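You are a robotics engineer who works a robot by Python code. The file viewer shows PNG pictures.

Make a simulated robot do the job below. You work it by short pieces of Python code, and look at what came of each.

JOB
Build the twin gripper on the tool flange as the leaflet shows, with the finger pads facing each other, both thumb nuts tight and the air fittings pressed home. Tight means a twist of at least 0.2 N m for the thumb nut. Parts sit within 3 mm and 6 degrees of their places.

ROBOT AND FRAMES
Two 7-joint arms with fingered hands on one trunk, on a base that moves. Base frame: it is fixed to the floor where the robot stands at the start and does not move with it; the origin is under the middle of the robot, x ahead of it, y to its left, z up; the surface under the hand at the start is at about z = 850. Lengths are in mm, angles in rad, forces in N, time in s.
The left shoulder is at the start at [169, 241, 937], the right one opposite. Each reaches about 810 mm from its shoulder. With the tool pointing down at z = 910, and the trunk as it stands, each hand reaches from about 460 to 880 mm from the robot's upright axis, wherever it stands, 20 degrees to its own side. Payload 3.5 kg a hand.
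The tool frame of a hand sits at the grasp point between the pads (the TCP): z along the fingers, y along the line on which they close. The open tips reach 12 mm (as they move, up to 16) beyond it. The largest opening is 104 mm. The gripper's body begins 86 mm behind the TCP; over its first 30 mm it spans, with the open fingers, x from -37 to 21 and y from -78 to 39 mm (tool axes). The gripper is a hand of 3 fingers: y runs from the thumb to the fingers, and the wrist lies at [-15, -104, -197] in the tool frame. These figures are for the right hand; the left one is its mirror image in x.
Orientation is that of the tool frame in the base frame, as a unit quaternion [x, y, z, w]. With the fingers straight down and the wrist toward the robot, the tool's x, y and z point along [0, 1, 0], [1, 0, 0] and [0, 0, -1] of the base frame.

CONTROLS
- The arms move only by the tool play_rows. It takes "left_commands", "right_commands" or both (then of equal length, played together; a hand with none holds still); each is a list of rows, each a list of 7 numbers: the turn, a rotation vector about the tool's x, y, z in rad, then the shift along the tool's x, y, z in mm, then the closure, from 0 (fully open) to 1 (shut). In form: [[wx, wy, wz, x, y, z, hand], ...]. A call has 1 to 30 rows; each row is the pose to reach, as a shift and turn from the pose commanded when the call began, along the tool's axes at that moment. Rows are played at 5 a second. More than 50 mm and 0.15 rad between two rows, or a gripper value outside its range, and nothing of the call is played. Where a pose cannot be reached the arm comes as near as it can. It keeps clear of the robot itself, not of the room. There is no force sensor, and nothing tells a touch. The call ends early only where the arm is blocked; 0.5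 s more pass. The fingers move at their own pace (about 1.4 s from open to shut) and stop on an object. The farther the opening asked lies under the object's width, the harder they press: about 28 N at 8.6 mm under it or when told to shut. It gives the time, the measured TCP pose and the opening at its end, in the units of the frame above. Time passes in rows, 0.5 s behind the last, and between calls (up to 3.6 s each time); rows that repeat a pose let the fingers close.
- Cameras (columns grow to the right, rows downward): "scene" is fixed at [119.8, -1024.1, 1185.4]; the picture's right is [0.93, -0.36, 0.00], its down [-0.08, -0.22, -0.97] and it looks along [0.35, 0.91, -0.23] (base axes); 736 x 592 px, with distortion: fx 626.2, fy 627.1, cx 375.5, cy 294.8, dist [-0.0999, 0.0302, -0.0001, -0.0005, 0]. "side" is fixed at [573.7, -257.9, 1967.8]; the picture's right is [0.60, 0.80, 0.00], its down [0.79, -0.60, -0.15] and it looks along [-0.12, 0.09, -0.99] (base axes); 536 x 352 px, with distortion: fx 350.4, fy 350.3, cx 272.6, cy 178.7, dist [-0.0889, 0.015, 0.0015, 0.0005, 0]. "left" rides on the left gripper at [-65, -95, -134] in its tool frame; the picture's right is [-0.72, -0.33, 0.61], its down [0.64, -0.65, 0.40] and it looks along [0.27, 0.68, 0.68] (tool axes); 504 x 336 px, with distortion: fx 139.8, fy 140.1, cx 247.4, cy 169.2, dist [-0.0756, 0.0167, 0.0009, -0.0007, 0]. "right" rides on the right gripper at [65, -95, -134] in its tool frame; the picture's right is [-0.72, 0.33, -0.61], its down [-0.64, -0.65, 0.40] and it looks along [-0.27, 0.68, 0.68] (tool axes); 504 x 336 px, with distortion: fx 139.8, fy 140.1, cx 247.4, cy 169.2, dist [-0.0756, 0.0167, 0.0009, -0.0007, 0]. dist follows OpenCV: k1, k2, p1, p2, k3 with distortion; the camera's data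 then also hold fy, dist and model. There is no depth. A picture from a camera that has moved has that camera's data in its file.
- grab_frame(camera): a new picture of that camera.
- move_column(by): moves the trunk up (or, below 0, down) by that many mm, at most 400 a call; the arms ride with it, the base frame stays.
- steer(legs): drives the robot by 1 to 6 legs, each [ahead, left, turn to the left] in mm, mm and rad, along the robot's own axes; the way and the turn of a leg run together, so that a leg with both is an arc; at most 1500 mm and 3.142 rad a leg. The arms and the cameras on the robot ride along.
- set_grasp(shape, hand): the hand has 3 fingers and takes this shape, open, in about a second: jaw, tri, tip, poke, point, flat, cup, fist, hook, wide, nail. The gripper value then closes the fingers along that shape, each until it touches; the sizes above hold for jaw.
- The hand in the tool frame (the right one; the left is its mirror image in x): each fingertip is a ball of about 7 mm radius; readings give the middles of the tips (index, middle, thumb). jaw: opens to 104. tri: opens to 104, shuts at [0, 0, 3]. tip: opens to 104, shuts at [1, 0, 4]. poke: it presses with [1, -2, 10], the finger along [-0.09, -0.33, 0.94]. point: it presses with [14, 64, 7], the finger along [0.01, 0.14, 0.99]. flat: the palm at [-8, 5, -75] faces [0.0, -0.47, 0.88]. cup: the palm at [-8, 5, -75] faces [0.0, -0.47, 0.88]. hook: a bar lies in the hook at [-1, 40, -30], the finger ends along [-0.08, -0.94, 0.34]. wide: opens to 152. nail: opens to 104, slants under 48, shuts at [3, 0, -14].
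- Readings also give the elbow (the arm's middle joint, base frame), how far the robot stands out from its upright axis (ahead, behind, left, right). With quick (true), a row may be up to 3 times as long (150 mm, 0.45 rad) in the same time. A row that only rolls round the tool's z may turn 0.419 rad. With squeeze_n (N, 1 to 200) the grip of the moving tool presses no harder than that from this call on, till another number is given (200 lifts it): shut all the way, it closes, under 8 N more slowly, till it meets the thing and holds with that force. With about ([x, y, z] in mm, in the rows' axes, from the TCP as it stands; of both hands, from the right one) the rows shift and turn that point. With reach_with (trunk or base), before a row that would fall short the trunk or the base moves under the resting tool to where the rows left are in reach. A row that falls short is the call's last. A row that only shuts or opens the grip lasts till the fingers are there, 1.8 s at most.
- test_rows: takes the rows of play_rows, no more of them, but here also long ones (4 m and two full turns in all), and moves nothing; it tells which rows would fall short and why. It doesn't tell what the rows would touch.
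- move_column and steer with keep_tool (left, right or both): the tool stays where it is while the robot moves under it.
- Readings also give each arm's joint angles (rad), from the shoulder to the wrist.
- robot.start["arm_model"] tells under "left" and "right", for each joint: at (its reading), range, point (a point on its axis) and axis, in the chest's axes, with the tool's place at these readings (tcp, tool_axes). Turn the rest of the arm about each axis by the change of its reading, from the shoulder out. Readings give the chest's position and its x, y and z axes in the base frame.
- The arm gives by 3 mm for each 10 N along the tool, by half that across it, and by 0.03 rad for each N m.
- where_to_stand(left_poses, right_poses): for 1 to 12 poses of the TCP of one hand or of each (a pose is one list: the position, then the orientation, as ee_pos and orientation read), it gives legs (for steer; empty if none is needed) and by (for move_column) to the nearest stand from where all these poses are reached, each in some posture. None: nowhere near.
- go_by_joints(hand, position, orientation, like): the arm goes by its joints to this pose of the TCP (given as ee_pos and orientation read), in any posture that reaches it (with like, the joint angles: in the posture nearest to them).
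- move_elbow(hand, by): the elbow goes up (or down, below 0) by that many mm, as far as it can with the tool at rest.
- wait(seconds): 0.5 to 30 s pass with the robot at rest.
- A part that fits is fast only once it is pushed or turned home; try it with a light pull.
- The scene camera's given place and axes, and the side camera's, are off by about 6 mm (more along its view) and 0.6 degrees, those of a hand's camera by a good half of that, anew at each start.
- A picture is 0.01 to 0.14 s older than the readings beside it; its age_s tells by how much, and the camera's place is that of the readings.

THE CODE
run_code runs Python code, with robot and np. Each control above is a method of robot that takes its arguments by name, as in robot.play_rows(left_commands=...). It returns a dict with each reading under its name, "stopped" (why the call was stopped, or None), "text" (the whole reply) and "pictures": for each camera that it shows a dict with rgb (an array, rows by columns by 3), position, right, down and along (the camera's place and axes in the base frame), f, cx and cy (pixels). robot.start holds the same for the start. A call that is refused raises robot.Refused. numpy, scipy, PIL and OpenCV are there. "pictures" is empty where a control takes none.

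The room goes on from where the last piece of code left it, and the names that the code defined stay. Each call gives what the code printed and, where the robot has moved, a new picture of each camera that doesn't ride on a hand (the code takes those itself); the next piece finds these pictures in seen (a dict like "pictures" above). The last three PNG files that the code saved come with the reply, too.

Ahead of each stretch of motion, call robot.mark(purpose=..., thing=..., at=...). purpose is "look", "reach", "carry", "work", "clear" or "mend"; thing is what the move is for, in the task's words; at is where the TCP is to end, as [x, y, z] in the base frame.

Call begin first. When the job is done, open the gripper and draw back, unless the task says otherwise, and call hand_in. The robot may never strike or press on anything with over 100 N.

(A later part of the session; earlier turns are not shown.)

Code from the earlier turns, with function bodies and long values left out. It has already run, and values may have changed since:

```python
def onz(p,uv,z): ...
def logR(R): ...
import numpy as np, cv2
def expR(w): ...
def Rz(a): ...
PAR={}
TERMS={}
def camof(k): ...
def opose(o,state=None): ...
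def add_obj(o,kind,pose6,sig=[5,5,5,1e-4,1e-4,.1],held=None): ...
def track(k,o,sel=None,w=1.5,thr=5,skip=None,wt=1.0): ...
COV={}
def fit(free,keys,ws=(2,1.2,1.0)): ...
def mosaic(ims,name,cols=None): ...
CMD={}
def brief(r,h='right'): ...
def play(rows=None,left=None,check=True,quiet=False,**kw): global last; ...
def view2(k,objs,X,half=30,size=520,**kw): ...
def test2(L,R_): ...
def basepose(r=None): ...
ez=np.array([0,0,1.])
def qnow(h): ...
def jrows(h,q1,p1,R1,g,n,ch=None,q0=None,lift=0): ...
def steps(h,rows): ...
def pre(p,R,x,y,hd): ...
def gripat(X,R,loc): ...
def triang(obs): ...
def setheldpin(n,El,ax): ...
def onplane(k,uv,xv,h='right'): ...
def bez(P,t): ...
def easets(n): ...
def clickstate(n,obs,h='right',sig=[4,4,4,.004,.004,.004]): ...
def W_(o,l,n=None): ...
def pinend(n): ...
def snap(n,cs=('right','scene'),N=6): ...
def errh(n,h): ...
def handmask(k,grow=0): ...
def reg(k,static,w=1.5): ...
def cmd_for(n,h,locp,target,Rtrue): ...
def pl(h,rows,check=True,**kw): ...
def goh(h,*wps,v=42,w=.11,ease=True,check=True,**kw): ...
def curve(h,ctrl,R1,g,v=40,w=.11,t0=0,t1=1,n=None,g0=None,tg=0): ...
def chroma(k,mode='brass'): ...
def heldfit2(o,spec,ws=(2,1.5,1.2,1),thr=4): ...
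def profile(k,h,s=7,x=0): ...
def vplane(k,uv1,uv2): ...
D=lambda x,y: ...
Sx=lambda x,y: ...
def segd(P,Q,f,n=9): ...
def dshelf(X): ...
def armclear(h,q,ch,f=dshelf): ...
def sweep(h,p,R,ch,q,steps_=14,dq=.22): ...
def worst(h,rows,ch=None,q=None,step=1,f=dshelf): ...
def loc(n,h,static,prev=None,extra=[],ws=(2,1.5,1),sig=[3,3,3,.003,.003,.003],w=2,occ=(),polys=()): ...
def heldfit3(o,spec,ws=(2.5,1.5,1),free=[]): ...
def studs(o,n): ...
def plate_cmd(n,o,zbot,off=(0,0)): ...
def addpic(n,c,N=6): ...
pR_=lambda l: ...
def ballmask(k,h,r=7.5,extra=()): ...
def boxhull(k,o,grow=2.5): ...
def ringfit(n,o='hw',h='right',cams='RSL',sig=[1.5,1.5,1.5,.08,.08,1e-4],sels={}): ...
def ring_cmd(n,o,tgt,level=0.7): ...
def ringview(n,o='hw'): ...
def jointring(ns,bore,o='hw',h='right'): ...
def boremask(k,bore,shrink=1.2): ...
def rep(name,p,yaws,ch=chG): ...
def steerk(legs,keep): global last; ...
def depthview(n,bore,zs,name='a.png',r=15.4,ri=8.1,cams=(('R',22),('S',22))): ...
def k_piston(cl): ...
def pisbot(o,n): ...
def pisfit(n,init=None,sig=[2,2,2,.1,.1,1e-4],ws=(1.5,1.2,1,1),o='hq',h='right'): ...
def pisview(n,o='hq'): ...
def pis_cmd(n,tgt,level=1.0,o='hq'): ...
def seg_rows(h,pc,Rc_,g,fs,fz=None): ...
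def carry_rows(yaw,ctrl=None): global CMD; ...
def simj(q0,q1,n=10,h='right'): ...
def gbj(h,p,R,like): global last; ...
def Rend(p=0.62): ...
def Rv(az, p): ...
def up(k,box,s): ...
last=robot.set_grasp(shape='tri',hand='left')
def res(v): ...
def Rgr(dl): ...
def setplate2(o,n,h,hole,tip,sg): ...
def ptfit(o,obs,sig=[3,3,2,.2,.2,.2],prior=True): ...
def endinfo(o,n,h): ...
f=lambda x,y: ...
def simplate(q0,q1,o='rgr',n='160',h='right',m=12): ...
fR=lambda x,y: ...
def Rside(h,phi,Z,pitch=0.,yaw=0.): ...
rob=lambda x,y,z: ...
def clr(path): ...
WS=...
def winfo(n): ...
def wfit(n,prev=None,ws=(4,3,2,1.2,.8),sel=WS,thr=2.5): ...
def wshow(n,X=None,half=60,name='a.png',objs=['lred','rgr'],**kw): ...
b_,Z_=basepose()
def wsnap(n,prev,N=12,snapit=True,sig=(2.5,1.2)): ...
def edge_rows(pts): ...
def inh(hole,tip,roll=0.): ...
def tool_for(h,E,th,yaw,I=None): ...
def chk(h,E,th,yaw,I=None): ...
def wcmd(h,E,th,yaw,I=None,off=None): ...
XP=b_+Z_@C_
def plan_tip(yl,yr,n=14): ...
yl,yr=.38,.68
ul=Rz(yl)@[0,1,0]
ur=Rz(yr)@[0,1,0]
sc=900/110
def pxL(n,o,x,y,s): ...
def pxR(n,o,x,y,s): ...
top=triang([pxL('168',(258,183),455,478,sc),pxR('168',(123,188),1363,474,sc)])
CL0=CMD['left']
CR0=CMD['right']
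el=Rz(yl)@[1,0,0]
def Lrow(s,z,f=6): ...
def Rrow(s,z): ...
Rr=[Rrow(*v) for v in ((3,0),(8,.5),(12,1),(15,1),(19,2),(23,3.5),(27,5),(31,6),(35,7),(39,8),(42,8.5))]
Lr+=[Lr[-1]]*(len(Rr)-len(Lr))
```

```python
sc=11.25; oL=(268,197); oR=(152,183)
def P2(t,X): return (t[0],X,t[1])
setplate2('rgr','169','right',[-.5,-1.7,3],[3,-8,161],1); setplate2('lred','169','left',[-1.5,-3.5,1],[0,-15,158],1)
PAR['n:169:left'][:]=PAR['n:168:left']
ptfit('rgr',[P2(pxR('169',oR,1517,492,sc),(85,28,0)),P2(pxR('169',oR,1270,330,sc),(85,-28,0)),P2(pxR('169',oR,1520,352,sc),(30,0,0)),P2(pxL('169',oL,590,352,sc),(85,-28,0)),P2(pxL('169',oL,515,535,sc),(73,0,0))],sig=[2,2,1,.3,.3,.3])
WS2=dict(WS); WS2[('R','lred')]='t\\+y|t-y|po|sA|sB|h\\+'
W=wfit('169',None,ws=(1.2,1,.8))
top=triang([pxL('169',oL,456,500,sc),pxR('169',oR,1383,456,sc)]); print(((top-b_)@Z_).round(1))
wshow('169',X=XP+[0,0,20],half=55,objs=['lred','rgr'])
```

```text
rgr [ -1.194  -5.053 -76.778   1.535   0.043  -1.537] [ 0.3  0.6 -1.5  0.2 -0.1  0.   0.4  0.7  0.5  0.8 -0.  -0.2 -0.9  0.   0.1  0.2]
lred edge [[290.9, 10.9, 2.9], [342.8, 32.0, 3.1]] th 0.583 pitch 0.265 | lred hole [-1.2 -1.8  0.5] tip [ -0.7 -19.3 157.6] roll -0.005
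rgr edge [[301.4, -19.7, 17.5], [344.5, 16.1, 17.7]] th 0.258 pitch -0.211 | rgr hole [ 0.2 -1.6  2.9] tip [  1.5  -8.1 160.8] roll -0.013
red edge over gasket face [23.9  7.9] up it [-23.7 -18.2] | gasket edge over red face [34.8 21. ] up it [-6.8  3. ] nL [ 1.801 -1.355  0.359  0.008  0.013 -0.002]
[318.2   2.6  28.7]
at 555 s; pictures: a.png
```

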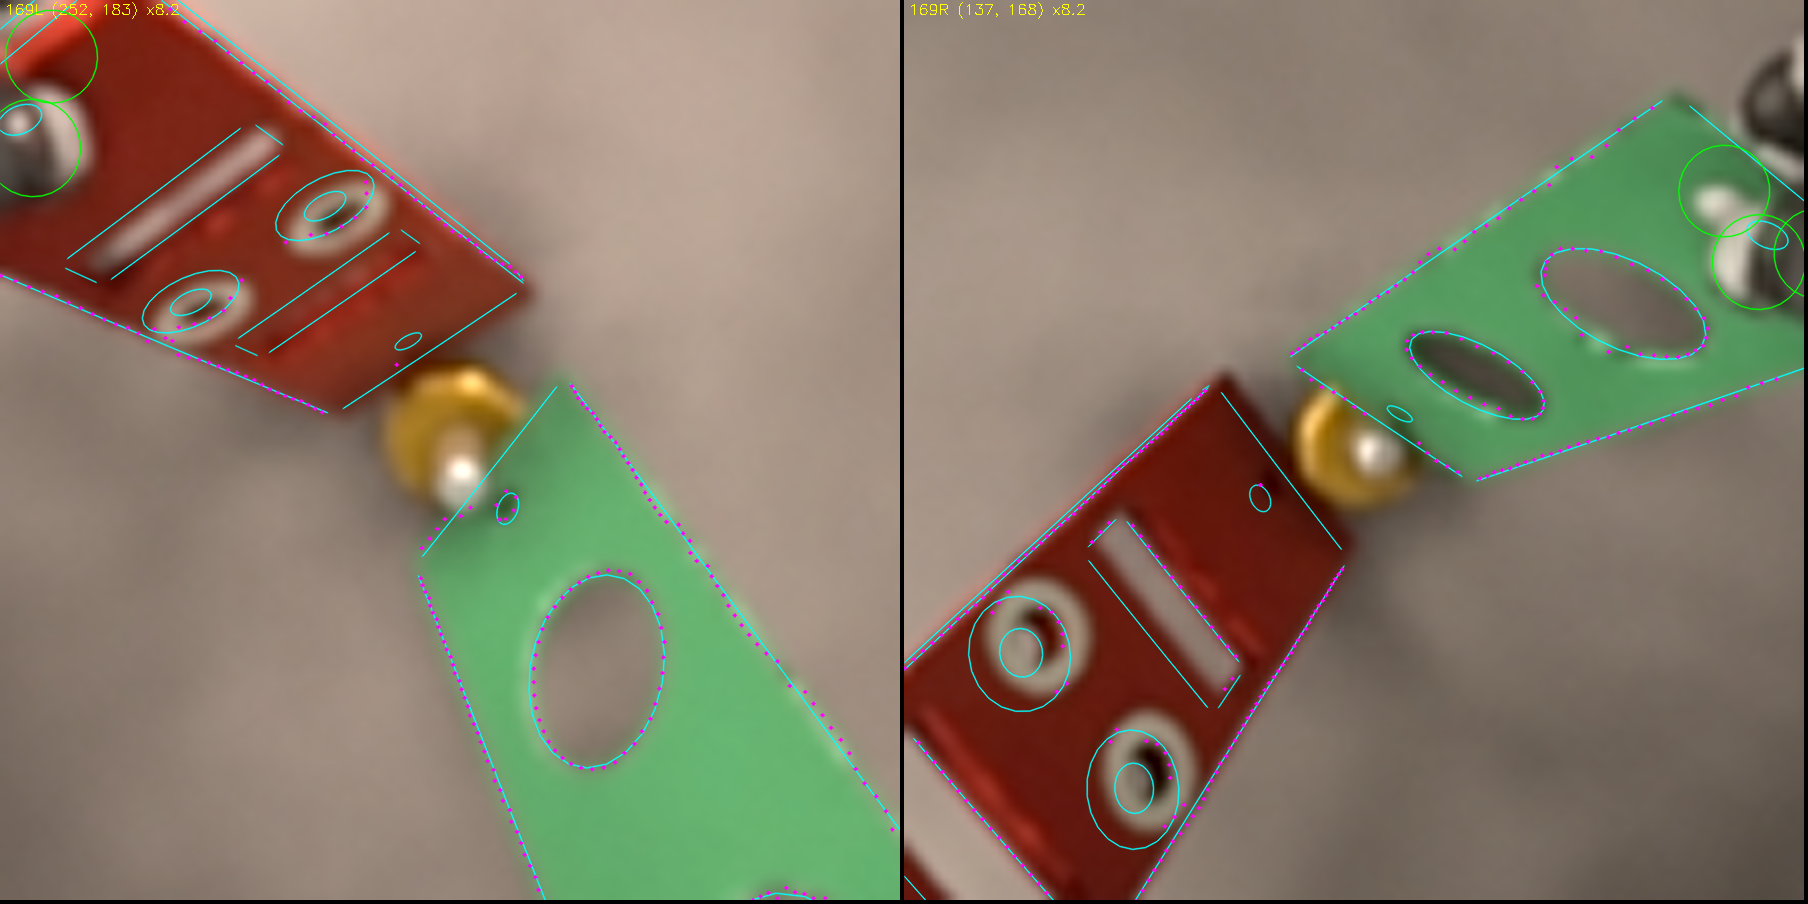

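```python
Lr=[Lrow(9,-7),Lrow(9,-8)]; Rr=[Rrow(*v) for v in ((42,10),(42,12),(42.5,14),(43,16),(43.5,18))]
Lr+=[Lr[-1]]*(len(Rr)-len(Lr))
if test2(Lr,Rr): play(Rr,left=Lr,check=False,quiet=True); brief(last); brief(last,'left')
W=wsnap('170','169'); wshow('170',X=XP+[0,0,20],half=45,objs=['lred','rgr'])
```

```text
t=556.3 stop=None pos=[ 413.7 -755.   180.1] yaw=-0.060 tilt=[-0.284  0.007] gap=0.0 tips=[[10.2, 0.0, 3.5], [-7.5, 2.1, 2.7], [0.1, -6.9, 2.1]]
  q=[0.712, -0.066, -1.47, 0.726, -0.044, -1.073, 2.353] elbow=[456.4, -932.0, 607.2] chest=[258.2, -864.5, 906.8] base=[142.5, -989.2, 0.834]
  read-cmd=[ 1.  -0.8 -1.7] rot=[ 0.     0.005 -0.001]
  TEXT: left joints allow a turn about the tool's z of: [0.175, -0.873] | right joints allow a turn about the tool's z of: [0.349, -1.396]
t=556.3 stop=None pos=[ 250.8 -709.   128. ] yaw=2.786 tilt=[ 0.472 -0.168] gap=0.0 tips=[[-8.5, 4.4, 4.5], [11.1, 4.9, 3.0], [0.6, -6.2, 1.7]]
  q=[0.361, -0.037, -0.641, 0.679, -0.269, -0.714, 2.812] elbow=[103.1, -723.6, 596.5] chest=[258.2, -864.5, 906.8] base=[142.5, -989.2, 0.834]
  read-cmd=[-0.3 -3.5 -0.5] rot=[-0.001  0.002  0.002]
  TEXT: left joints allow a turn about the tool's z of: [0.175, -0.873] | right joints allow a turn about the tool's z of: [0.349, -1.396]
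lred edge [[292.8, 3.5, 3.1], [344.4, 25.2, 3.6]] th 0.623 pitch 0.302 | lred hole [ 0.4 -2.8  3.2] tip [ -1.2 -25.6 159.5] roll -0.007
rgr edge [[295.9, -12.8, 30.4], [337.1, 25.0, 32.4]] th 0.319 pitch -0.250 | rgr hole [-0.7 -0.7  3.5] tip [  2.2 -17.6 160.6] roll -0.073
red edge over gasket face [  2.4 -15.6] up it [-30.9 -24.9] | gasket edge over red face [29.6 15.6] up it [11.5 24.4] nL [ 0.812 -1.148  1.867  0.002  0.007  0.001]
at 557 s; pictures: scene, side, a.png
```

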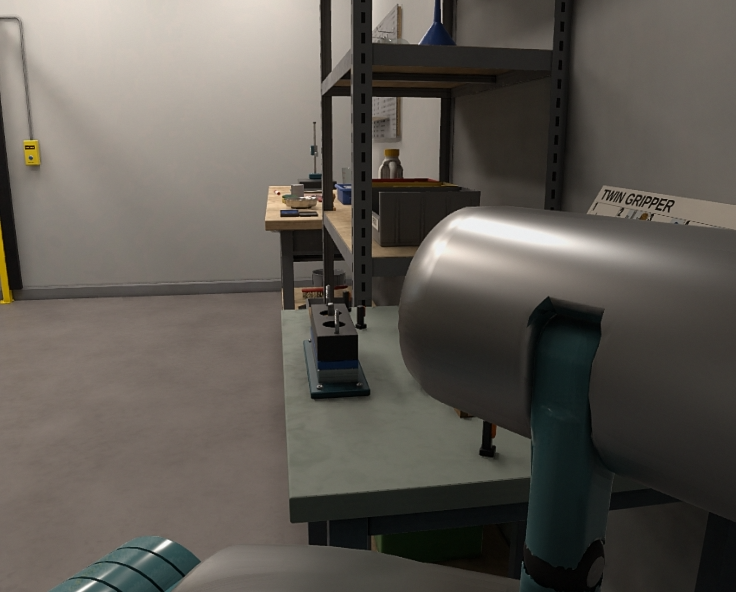

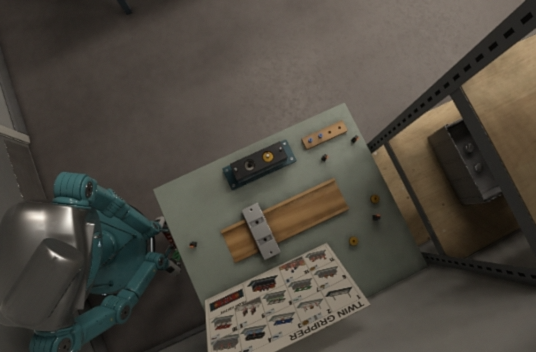

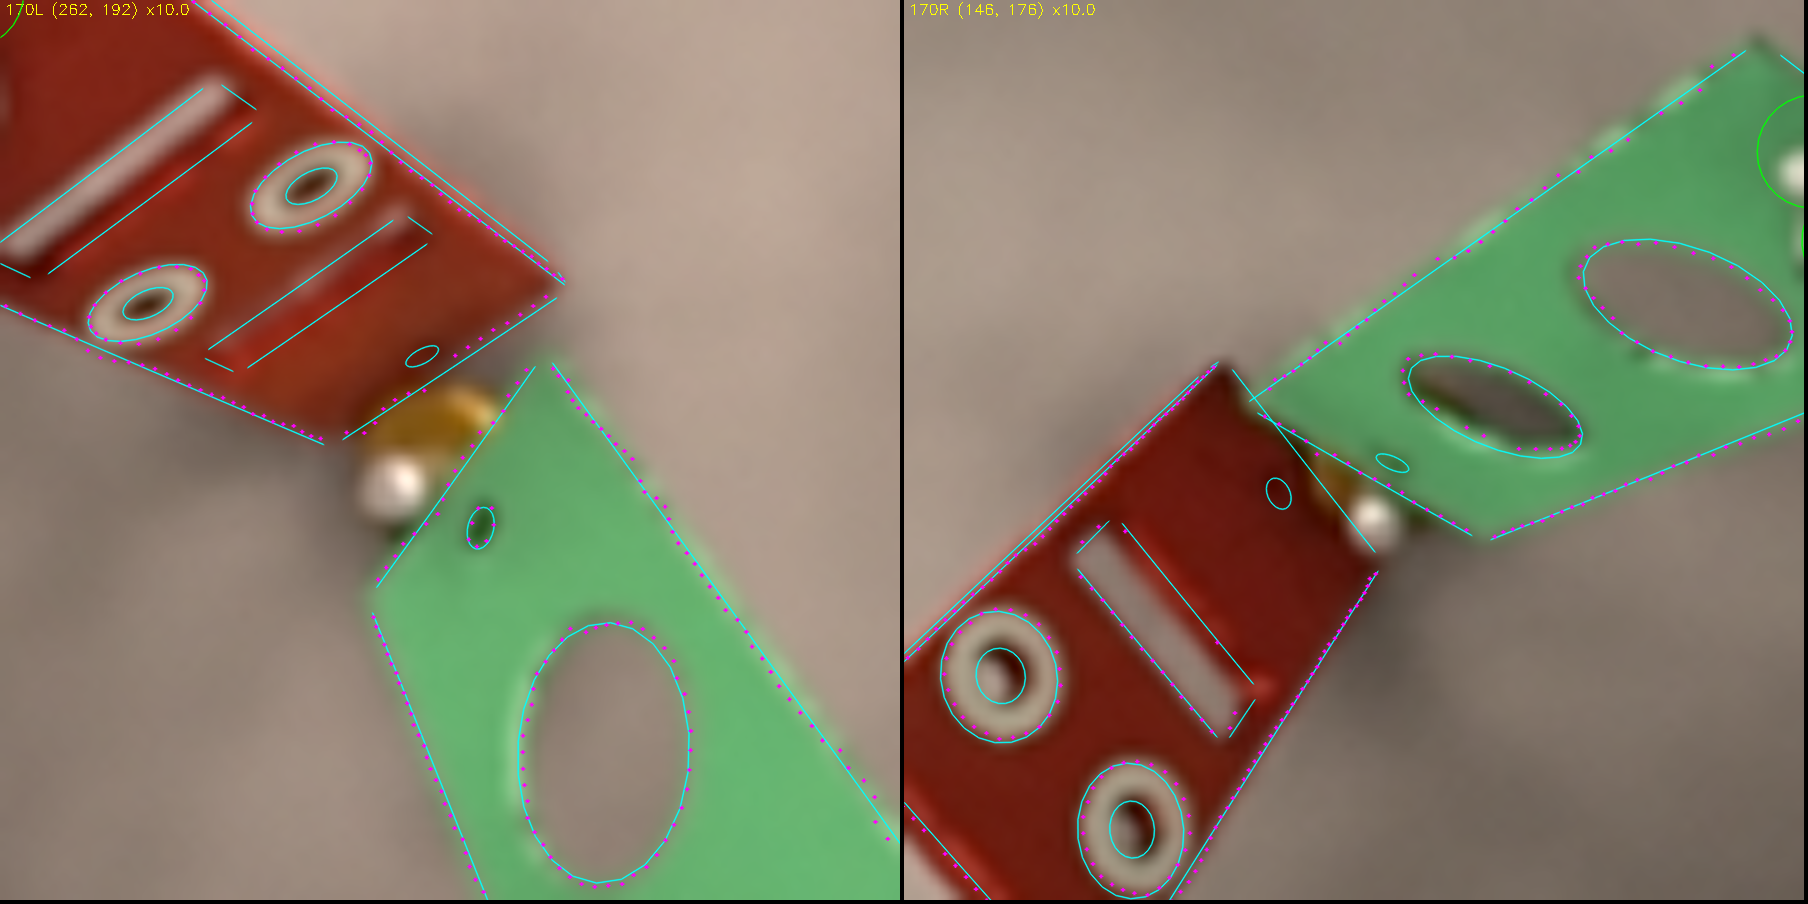

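```python
sc=10; oL=(262,192); oR=(146,176)
top=triang([pxL('170',oL,393,490,sc),pxR('170',oR,1374,526,sc)]); print(((top-b_)@Z_).round(1))
def setpis(top,axis,sig=[3,3,3,.2,.2,1e-4]):
    a=np.array(axis,float)/np.linalg.norm(axis); w=np.cross(ez,a); w=w/np.linalg.norm(w)*np.arccos(a[2]); add_obj('fp','piston',np.r_[top,w[0],w[1],0],sig)
    for k in [k for k in TERMS if k[1]=='fp']: del TERMS[k]
def pisinfo():
    p,R=opose('fp'); b,Z=basepose(); a=R[:,2]@Z; print('top',((p-b)@Z).round(1),'disc',((p-27.4*R[:,2]-b)@Z).round(1),'tilt %.0f az %.0f'%(np.degrees(np.arccos(a[2])),np.degrees(np.arctan2(a[1],a[0]))))
setpis(top,Z_@[-.35,.3,.89]); pisinfo()
mosaic([view2('170'+c,['fp'],top,half=25,size=900,gain=3.5) for c in 'LR'],'a.png')
mosaic([view2('170'+c,[],top,half=25,size=900,gain=3.5) for c in 'LR'],'b.png')
```

```text
[306.7   7.   33.8]
top [306.7   7.   33.8] disc [316.3  -1.2   9.5] tilt 27 az 139
at 557 s; pictures: a.png, b.png
```

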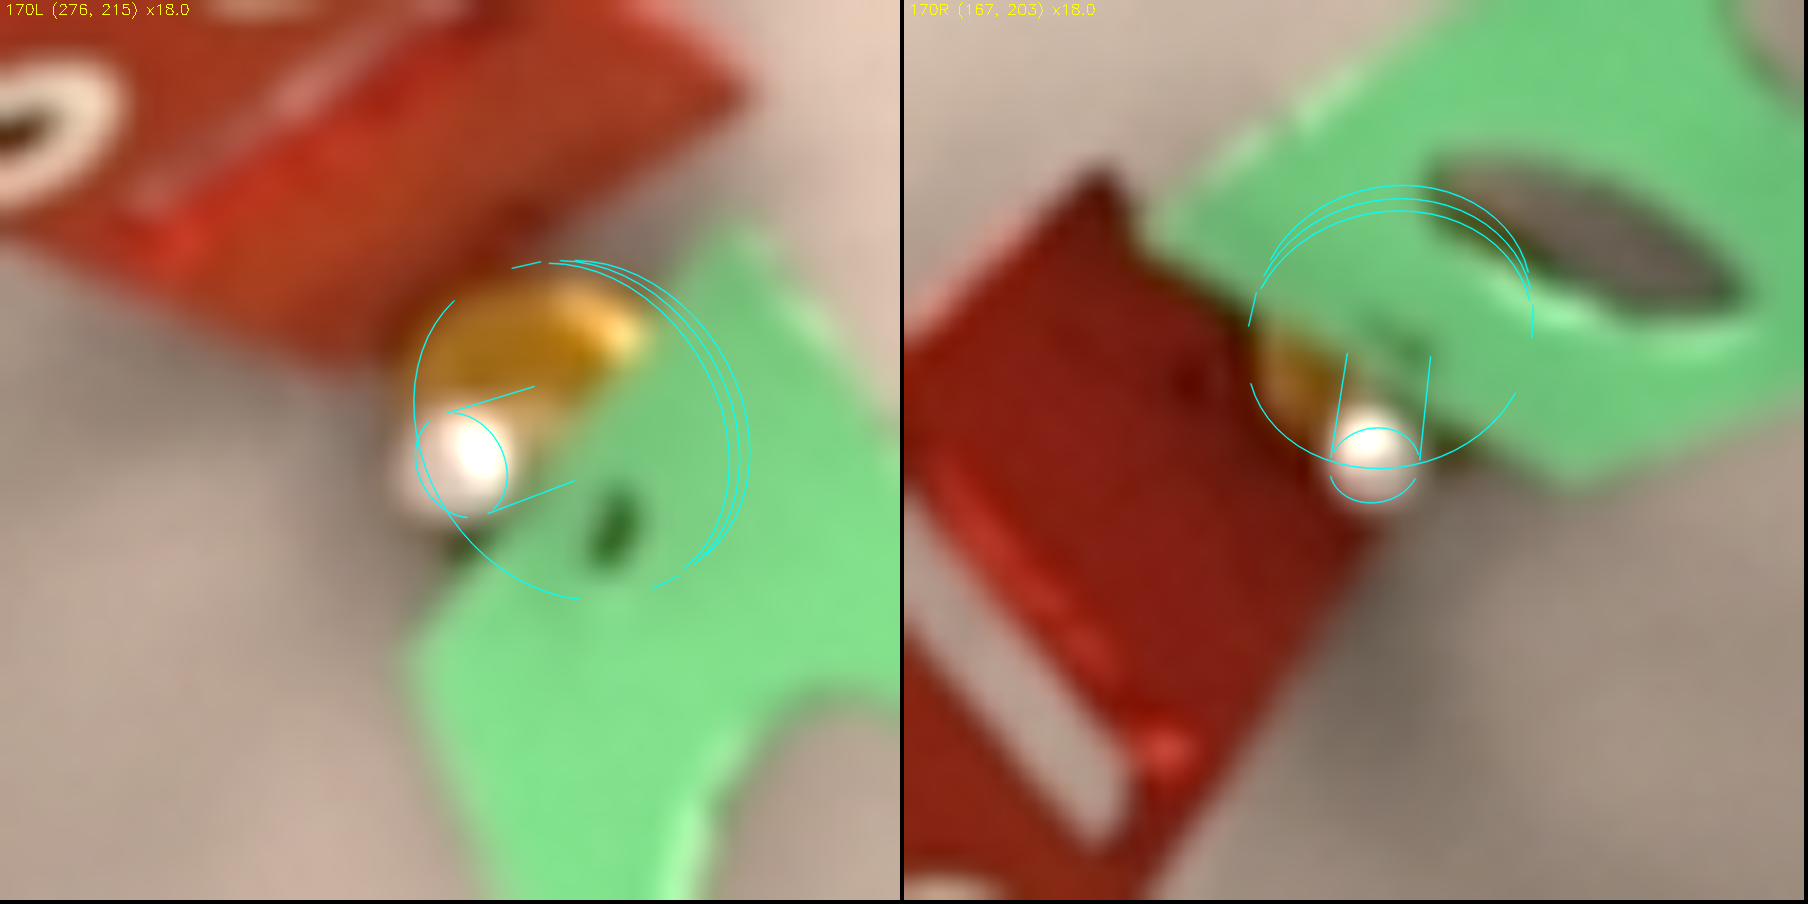

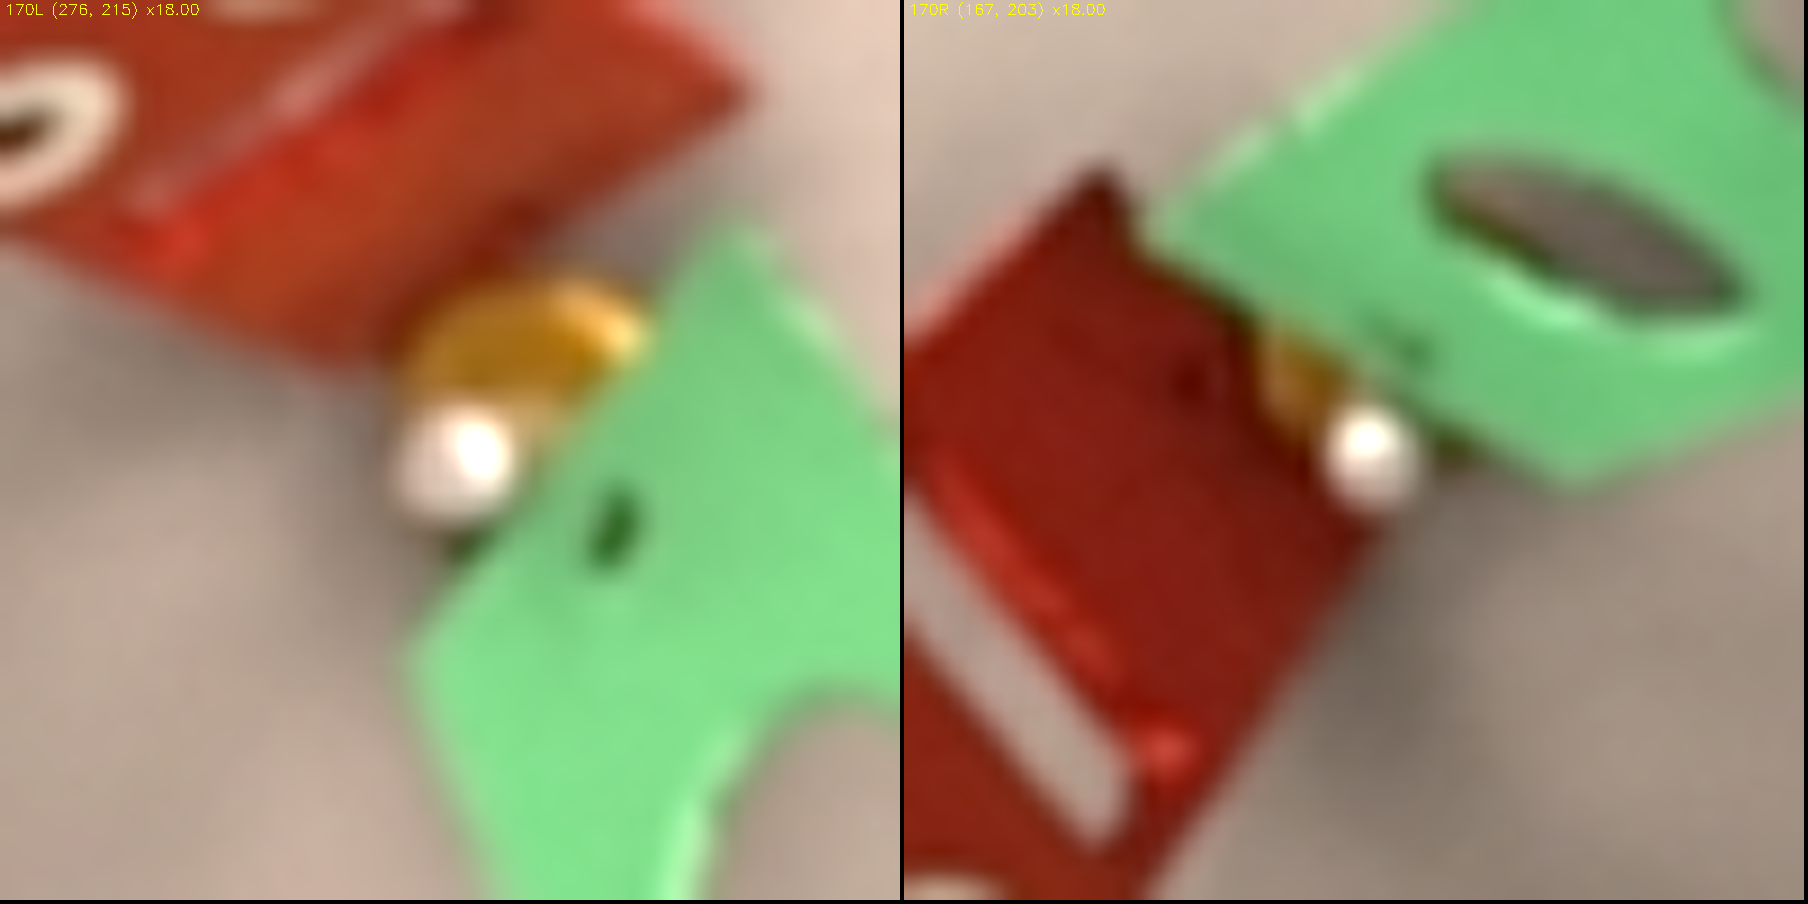

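```python
Lr=[Lrow(s,z) for s,z in ((9,-8),(8,-7.5),(6,-7),(3,-6),(-1,-5),(-6,-4),(-12,-2),(-18,1),(-24,4),(-28,6))]
Rr=[Rrow(*v) for v in ((45.5,17),(47.5,15.5),(49,14),(50,12.5),(51,11),(52,9.5),(53,8),(54,6.5),(55,5),(56,4))]
if test2(Lr,Rr): play(Rr,left=Lr,check=False,quiet=True); brief(last); brief(last,'left')
snap('171',('right','left'),N=12); setplate2('rgr','171','right',[-.5,-1.7,3],[1,-34,157],1)
W=wsnap('171','170',snapit=False); wshow('171',X=XP+Z_@[-10,12,15],half=45,objs=['lred','rgr'])
```

```text
t=559.0 stop=None pos=[ 400.6 -753.   166.2] yaw=-0.060 tilt=[-0.284  0.007] gap=0.0 tips=[[10.2, 0.0, 3.5], [-7.3, 2.0, 4.5], [0.9, -5.5, 2.3]]
  q=[0.705, -0.192, -1.471, 0.478, -0.066, -0.948, 2.381] elbow=[424.7, -909.5, 613.3] chest=[258.2, -864.5, 907.0] base=[142.5, -989.2, 0.834]
  read-cmd=[ 0.4  0.4 -1.6] rot=[ 0.     0.005 -0.001]
  TEXT: left joints allow a turn about the tool's z of: [0.349, -1.222] | right joints allow a turn about the tool's z of: [0.0, -1.396]
t=559.0 stop=None pos=[ 215.2 -695.8  142.8] yaw=2.783 tilt=[ 0.472 -0.168] gap=0.0 tips=[[-7.7, 2.2, 2.6], [10.0, 5.0, 3.9], [2.0, -7.3, 2.2]]
  q=[0.251, 0.099, -0.658, 0.93, -0.19, -0.792, 2.765] elbow=[50.6, -717.5, 598.0] chest=[258.2, -864.5, 907.0] base=[142.5, -989.2, 0.834]
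  read-cmd=[-1.2 -3.3  0.3] rot=[-0.001  0.002 -0.   ]
  TEXT: left joints allow a turn about the tool's z of: [0.349, -1.222] | right joints allow a turn about the tool's z of: [0.0, -1.396]
lred edge [[265.9, 38.7, 15.5], [318.6, 57.6, 13.9]] th 0.610 pitch 0.216 | lred hole [ 2.3 -4.   1.3] tip [ 10.2 -21.6 158.2] roll 0.015
rgr edge [[278.2, 12.1, 23.2], [319.7, 49.6, 26.3]] th 0.429 pitch -0.328 | rgr hole [-1.7 -0.4  5.5] tip [  2.9 -36.2 159.3] roll -0.071
red edge over gasket face [20.3 -0.4] up it [-20.9 -14.3] | gasket edge over red face [28.1 13.7] up it [-11.    5.3] nL [ 1.251 -1.115 -1.31   0.001  0.006 -0.001]
at 559 s; pictures: scene, side, a.png
```

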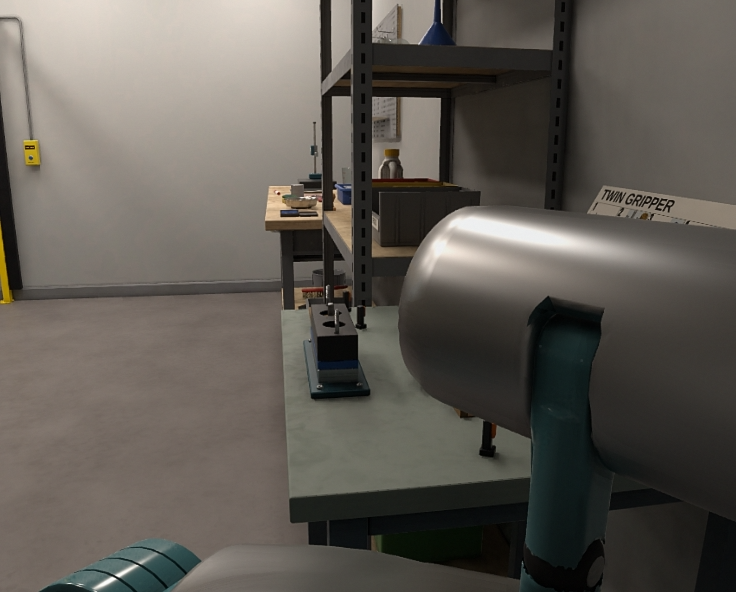

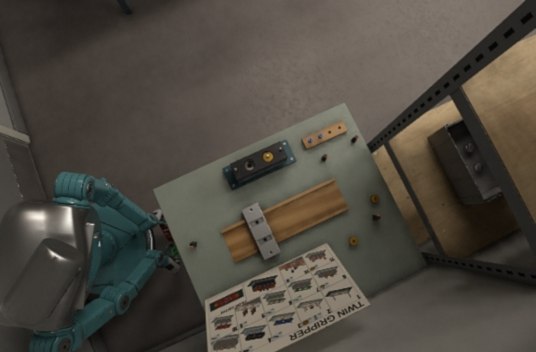

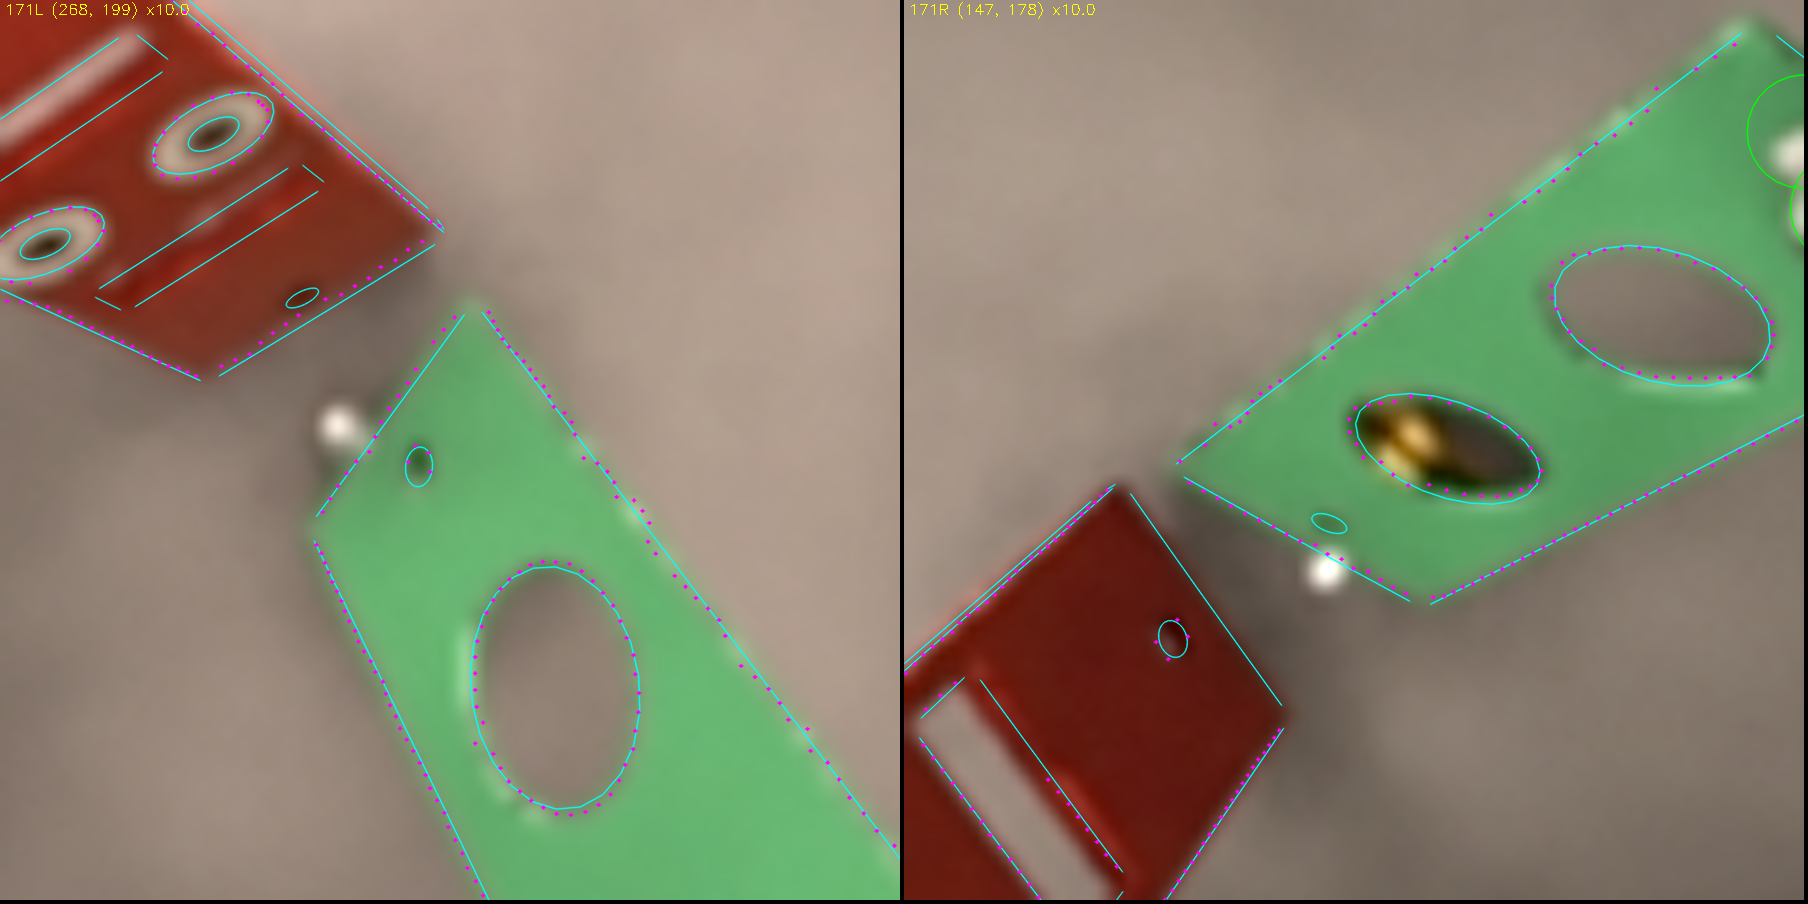

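```python
oL=(268,199); oR=(147,178)
top=triang([pxL('171',oL,339,425,10),pxR('171',oR,1326,571,10)]); print(((top-b_)@Z_).round(1))
for z in (12,26): print(z,((onz(camof('171R'),[pxR('171',oR,1410,448,10)[1]],z)[0]-b_)@Z_).round(1))
mosaic([view2('171'+c,[],top,half=25,size=900,gain=3.5) for c in 'LR'],'b.png')
```

```text
[288.9  26.5  14.2]
12 [306.5   5.8  12. ]
26 [309.1   7.9  26. ]
at 559 s; pictures: b.png
```

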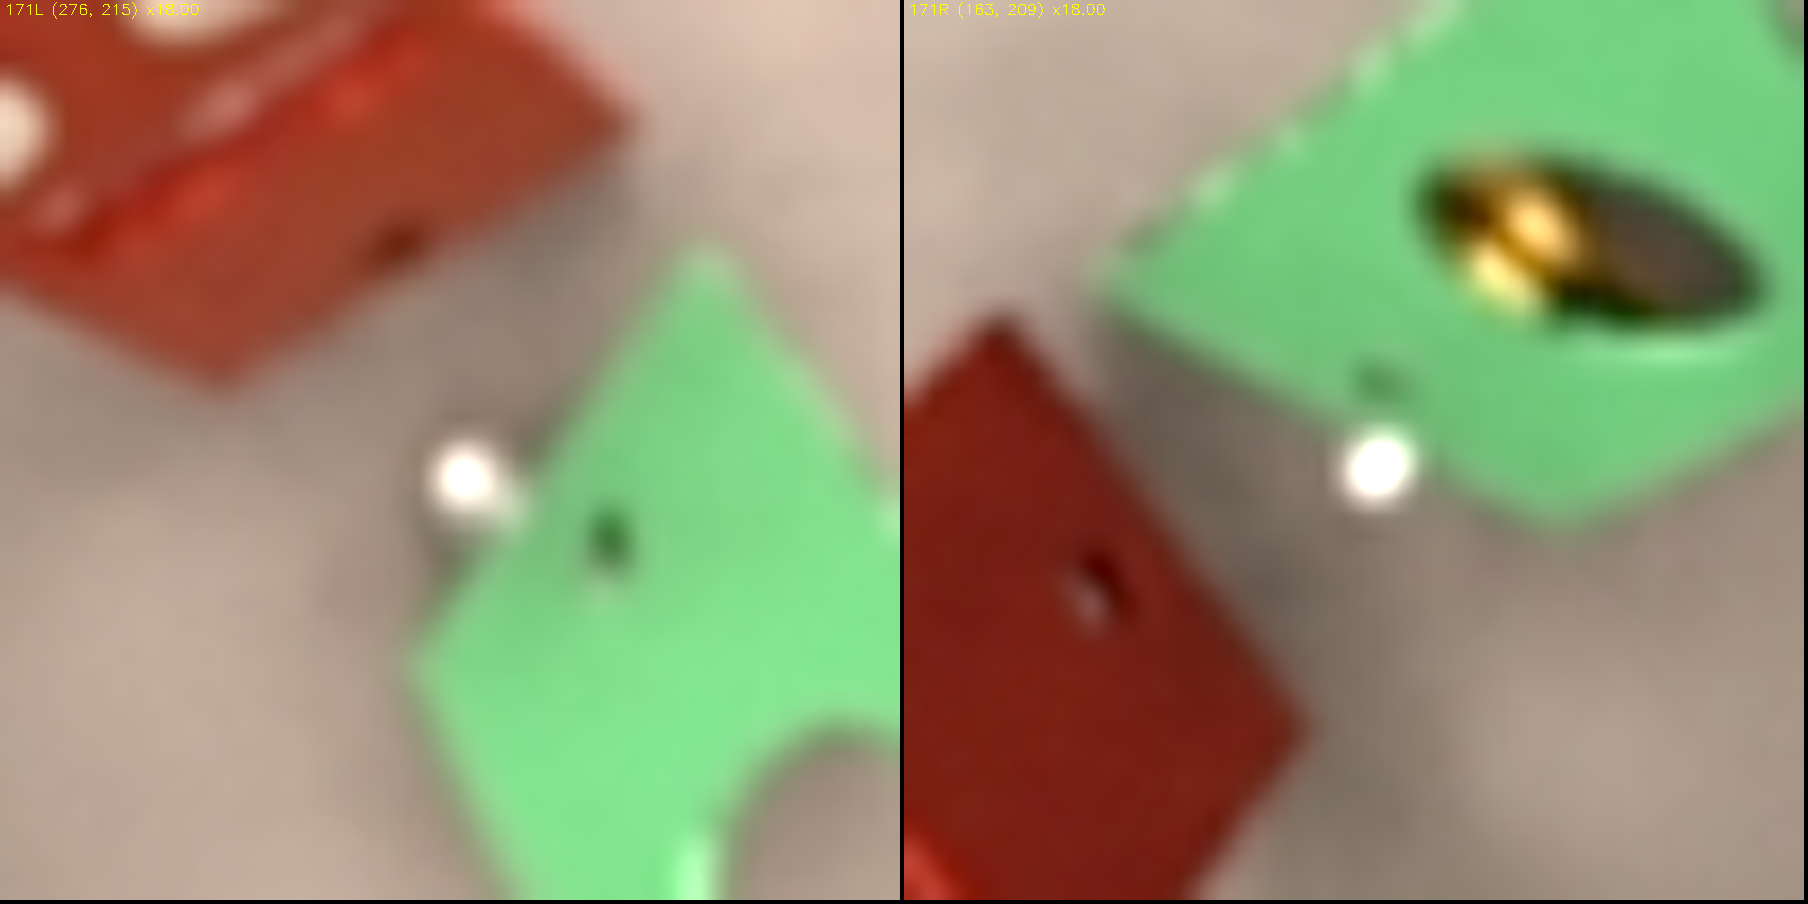

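```python
INH={'right':inh([-.5,-1.5,3.3],[2,-41,157]),'left':inh([0,-3.5,1.5],[3,-21,158])}
OFF={'right':errh('171','right'),'left':errh('171','left')}; print(OFF)
ZFL=-3.7; GX,GY=299,9
def plan_v(thL,thR,yv=0.):
    Rr=[]; pts=[(299,31,31,.72,.52),(302,27,38,.68,.52),(306,16,42,.58,.53),(306,2,41,.44,.55),(303,-12,36,.3,.57),(301,-22,27,.17,.58),(GX,-25,16,.06,thR),(GX,-24,7,yv,thR),(GX,-22,2,yv,thR)]
    for x,y,z,yw,th in pts: Rr.append((*wcmd('right',[x,y,z],th,yw),1.))
    pL,RLn=wcmd('left',[GX,42,4],thL,yv); Lr=curve('left',[pL+[0,0,10],pL],RLn,1.,n=len(Rr))
    return Lr,Rr
Lr,Rr=plan_v(.62,.6); print(steps('left',Lr),steps('right',Rr),np.linalg.norm(Rr[0][0]-CMD['right'][0]).round(1),logR(Rr[0][1]@CMD['right'][1].T).round(3))
def loaded(h,E,th,dfl,yv=0.):
    p,R=wcmd(h,E,th,yv); return (p,R@expR([dfl,0,0]),1.)   # tool z toward -y: more tilt
ext_L=[loaded('left',[GX,y,z],.62,d) for y,z,d in ((28,0,0),(15,0,.05),(13,0,.18),(13,0,.31),(13,0,.44))]
ext_R=[loaded('right',[GX,y,z],.6,d) for y,z,d in ((-10,-2,0),(3,-2,.05),(5,-2,.18),(5,-2,.31),(5,-2,.44))]
print((ext_R[-1][1][:,2]@Z_).round(2),(ext_L[-1][1][:,2]@Z_).round(2),((ext_R[-1][0]-b_)@Z_).round(),((ext_L[-1][0]-b_)@Z_).round())
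print(test2(Lr+ext_L,Rr+ext_R))
```

```text
{'right': array([ 0.731, -0.008, -0.65 ]), 'left': array([-0.456, -5.392, -1.121])}
(np.float64(4.767088923164269), np.float64(0.04697132500633558)) (np.float64(25.708953427285675), np.float64(0.14141904556598184)) 6.4 [-0.007 -0.014  0.042]
[-0.01  0.71 -0.7 ] [ 0.02 -0.81 -0.58] [299. -86. 132.] [303. 112. 129.]
True
at 559 s; pictures: scene, side
```

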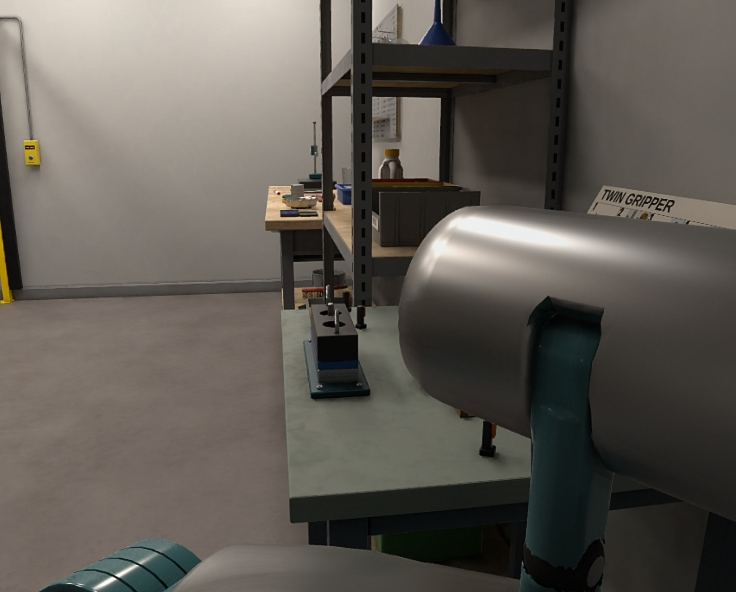

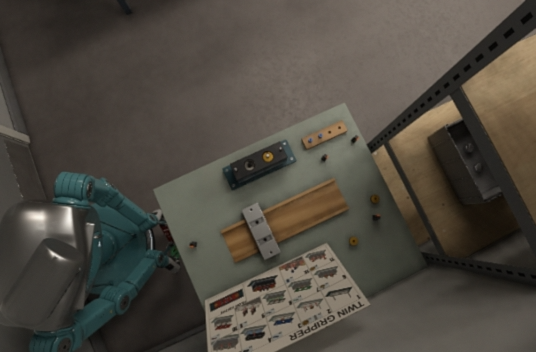

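```python
play(Rr,left=Lr,check=False,quiet=True); brief(last); brief(last,'left')
snap('172',('right','left'),N=12); setplate2('rgr','172','right',[-.5,-1.7,3],[1,-41,157],1)
W=wsnap('172','171',snapit=False); XP=rob(300,10,12); wshow('172',X=XP,half=45,objs=['lred','rgr'])
```

```text
t=561.7 stop=None pos=[ 427.3 -844.5  133.4] yaw=-0.744 tilt=[-0.271  0.218] gap=0.0 tips=[[8.9, 0.1, 3.4], [-11.1, 1.2, 3.3], [-0.2, -6.8, 2.1]]
  q=[0.59, -0.03, -1.248, 0.55, 0.009, -0.89, 2.794] elbow=[447.1, -957.9, 599.2] chest=[258.3, -864.4, 906.8] base=[142.5, -989.2, 0.834]
  read-cmd=[-0.3 -0.1 -2.2] rot=[-0.     0.009 -0.003]
  TEXT: left joints allow a turn about the tool's z of: [0.698, -0.698] | right joints allow a turn about the tool's z of: [0.349, -1.222]
t=561.7 stop=None pos=[ 242.4 -673.1  133.2] yaw=2.407 tilt=[ 0.371 -0.313] gap=0.0 tips=[[-10.6, 4.1, 3.0], [9.2, 5.3, 3.0], [0.4, -7.0, 1.9]]
  q=[0.394, 0.089, -0.764, 0.782, -0.166, -0.745, 2.48] elbow=[78.1, -689.3, 595.4] chest=[258.3, -864.4, 906.8] base=[142.5, -989.2, 0.834]
  read-cmd=[-0.2 -3.  -0.1] rot=[-0.001  0.003  0.003]
  TEXT: left joints allow a turn about the tool's z of: [0.698, -0.698] | right joints allow a turn about the tool's z of: [0.349, -1.222]
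lred edge [[266.0, 45.9, 3.4], [321.9, 42.7, 3.7]] th 0.611 pitch -0.034 | lred hole [-0.2 -3.7  3.5] tip [  7.6 -19.5 160.5] roll 0.059
rgr edge [[267.0, -22.0, 0.8], [323.0, -21.1, 0.4]] th 0.592 pitch -0.020 | rgr hole [-0.7 -2.5  3.1] tip [ -0.2 -39.5 156.7] roll -0.019
red edge over gasket face [57.8 54.8] up it [-35.8 -32.8] | gasket edge over red face [54.  50.1] up it [-41.  -39.3] nL [-1.697 -0.505  1.481 -0.    -0.004  0.002]
at 562 s; pictures: scene, side, a.png
```

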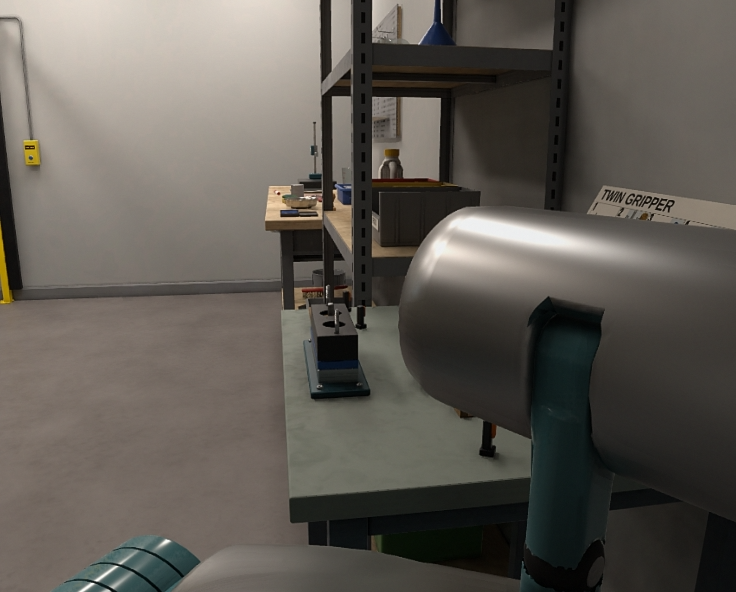

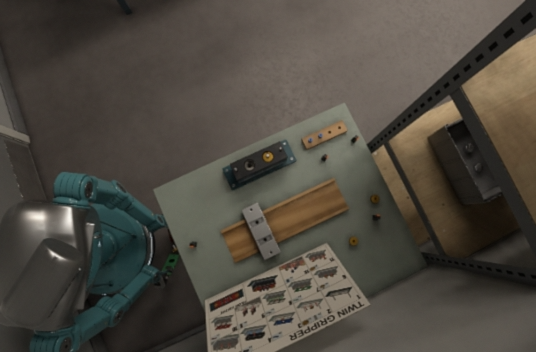

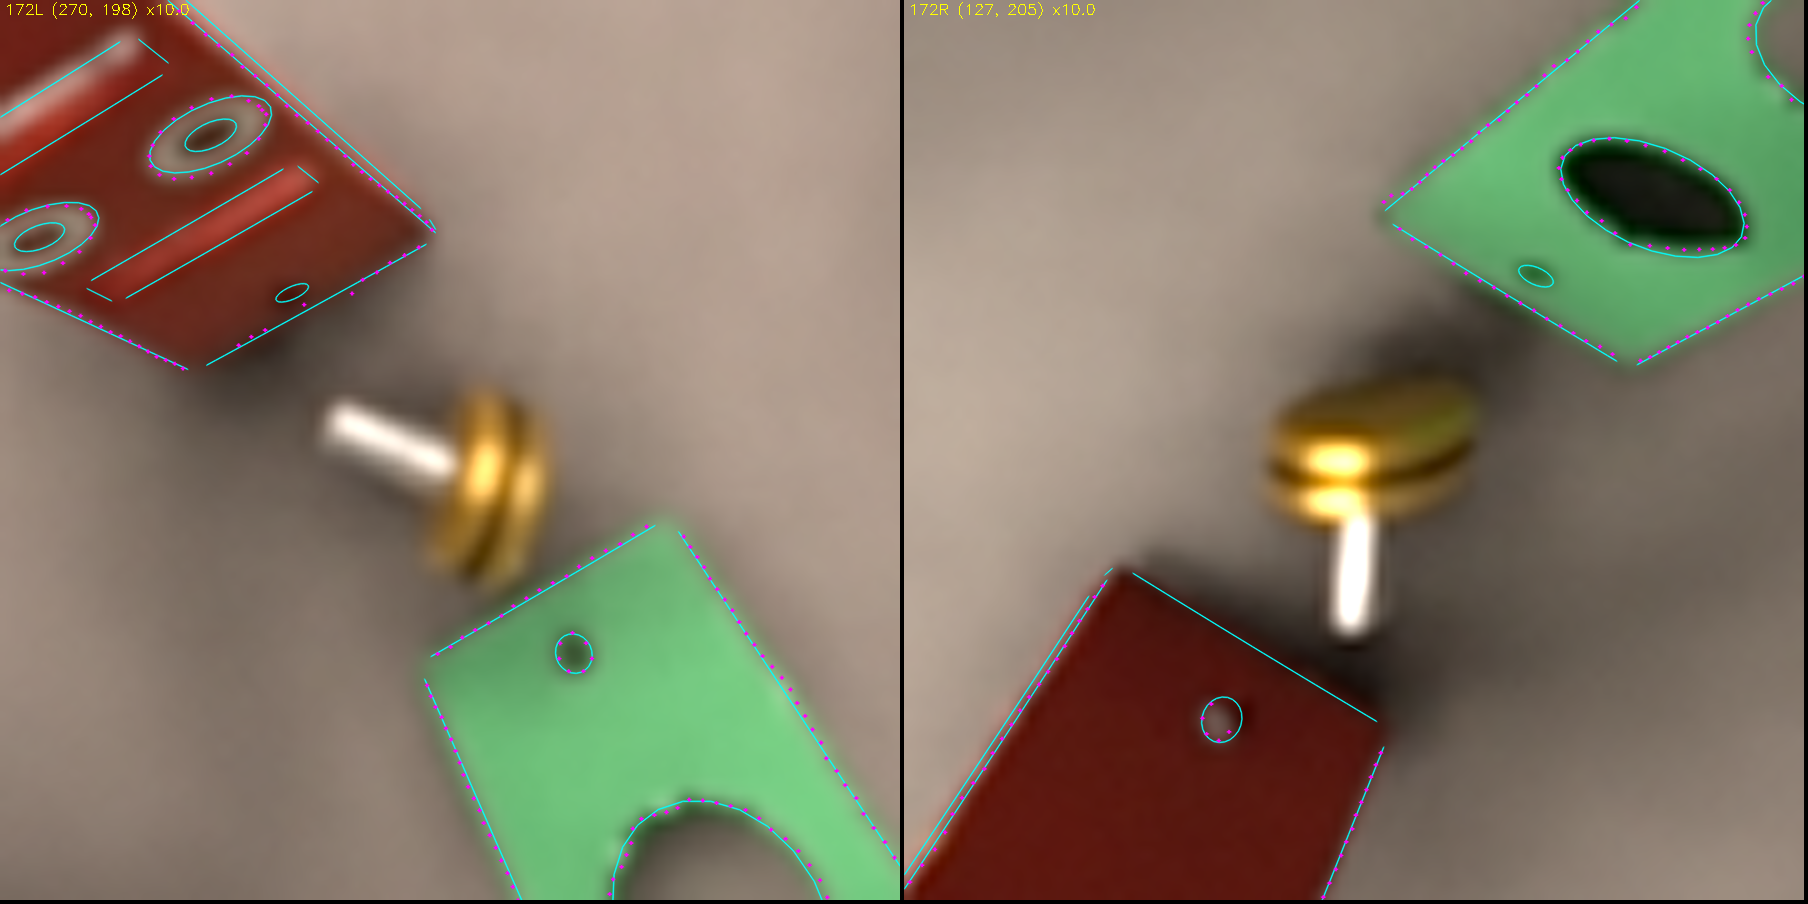

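```python
oL=(270,198); oR=(127,205)
top=triang([pxL('172',oL,326,424,10),pxR('172',oR,1352,634,10)]); dc=triang([pxL('172',oL,492,488,10),pxR('172',oR,1370,455,10)]); print(((top-b_)@Z_).round(1),((dc-b_)@Z_).round(1))
a_=top-dc; a_[2]=0; a_/=np.linalg.norm(a_); setpis(dc+27.4*a_,a_,[4,4,4,.2,.2,1e-4]); pisinfo()
def pisfit2(n,ws=(2,1.5,1)):
    for k in (n+'L',n+'R'): track(k,'fp',w=ws[0],thr=2.5,sel='os|otf|obn|rs')
    fit(['o:fp'],[(n+'L','fp'),(n+'R','fp')],ws=ws); pisinfo()
pisfit2('172')
mosaic([view2('172'+c,['fp'],dc,half=25,size=900,gain=3.2) for c in 'LR'],'a.png')
```

```text
[286.1  30.4  19.4] [302.8   6.7  19.7]
top [287.1  29.1  19.7] disc [302.8   6.7  19.7] tilt 90 az 125
top [285.8  28.1  17.8] disc [301.8   6.   20.6] tilt 96 az 126
at 562 s; pictures: a.png
```

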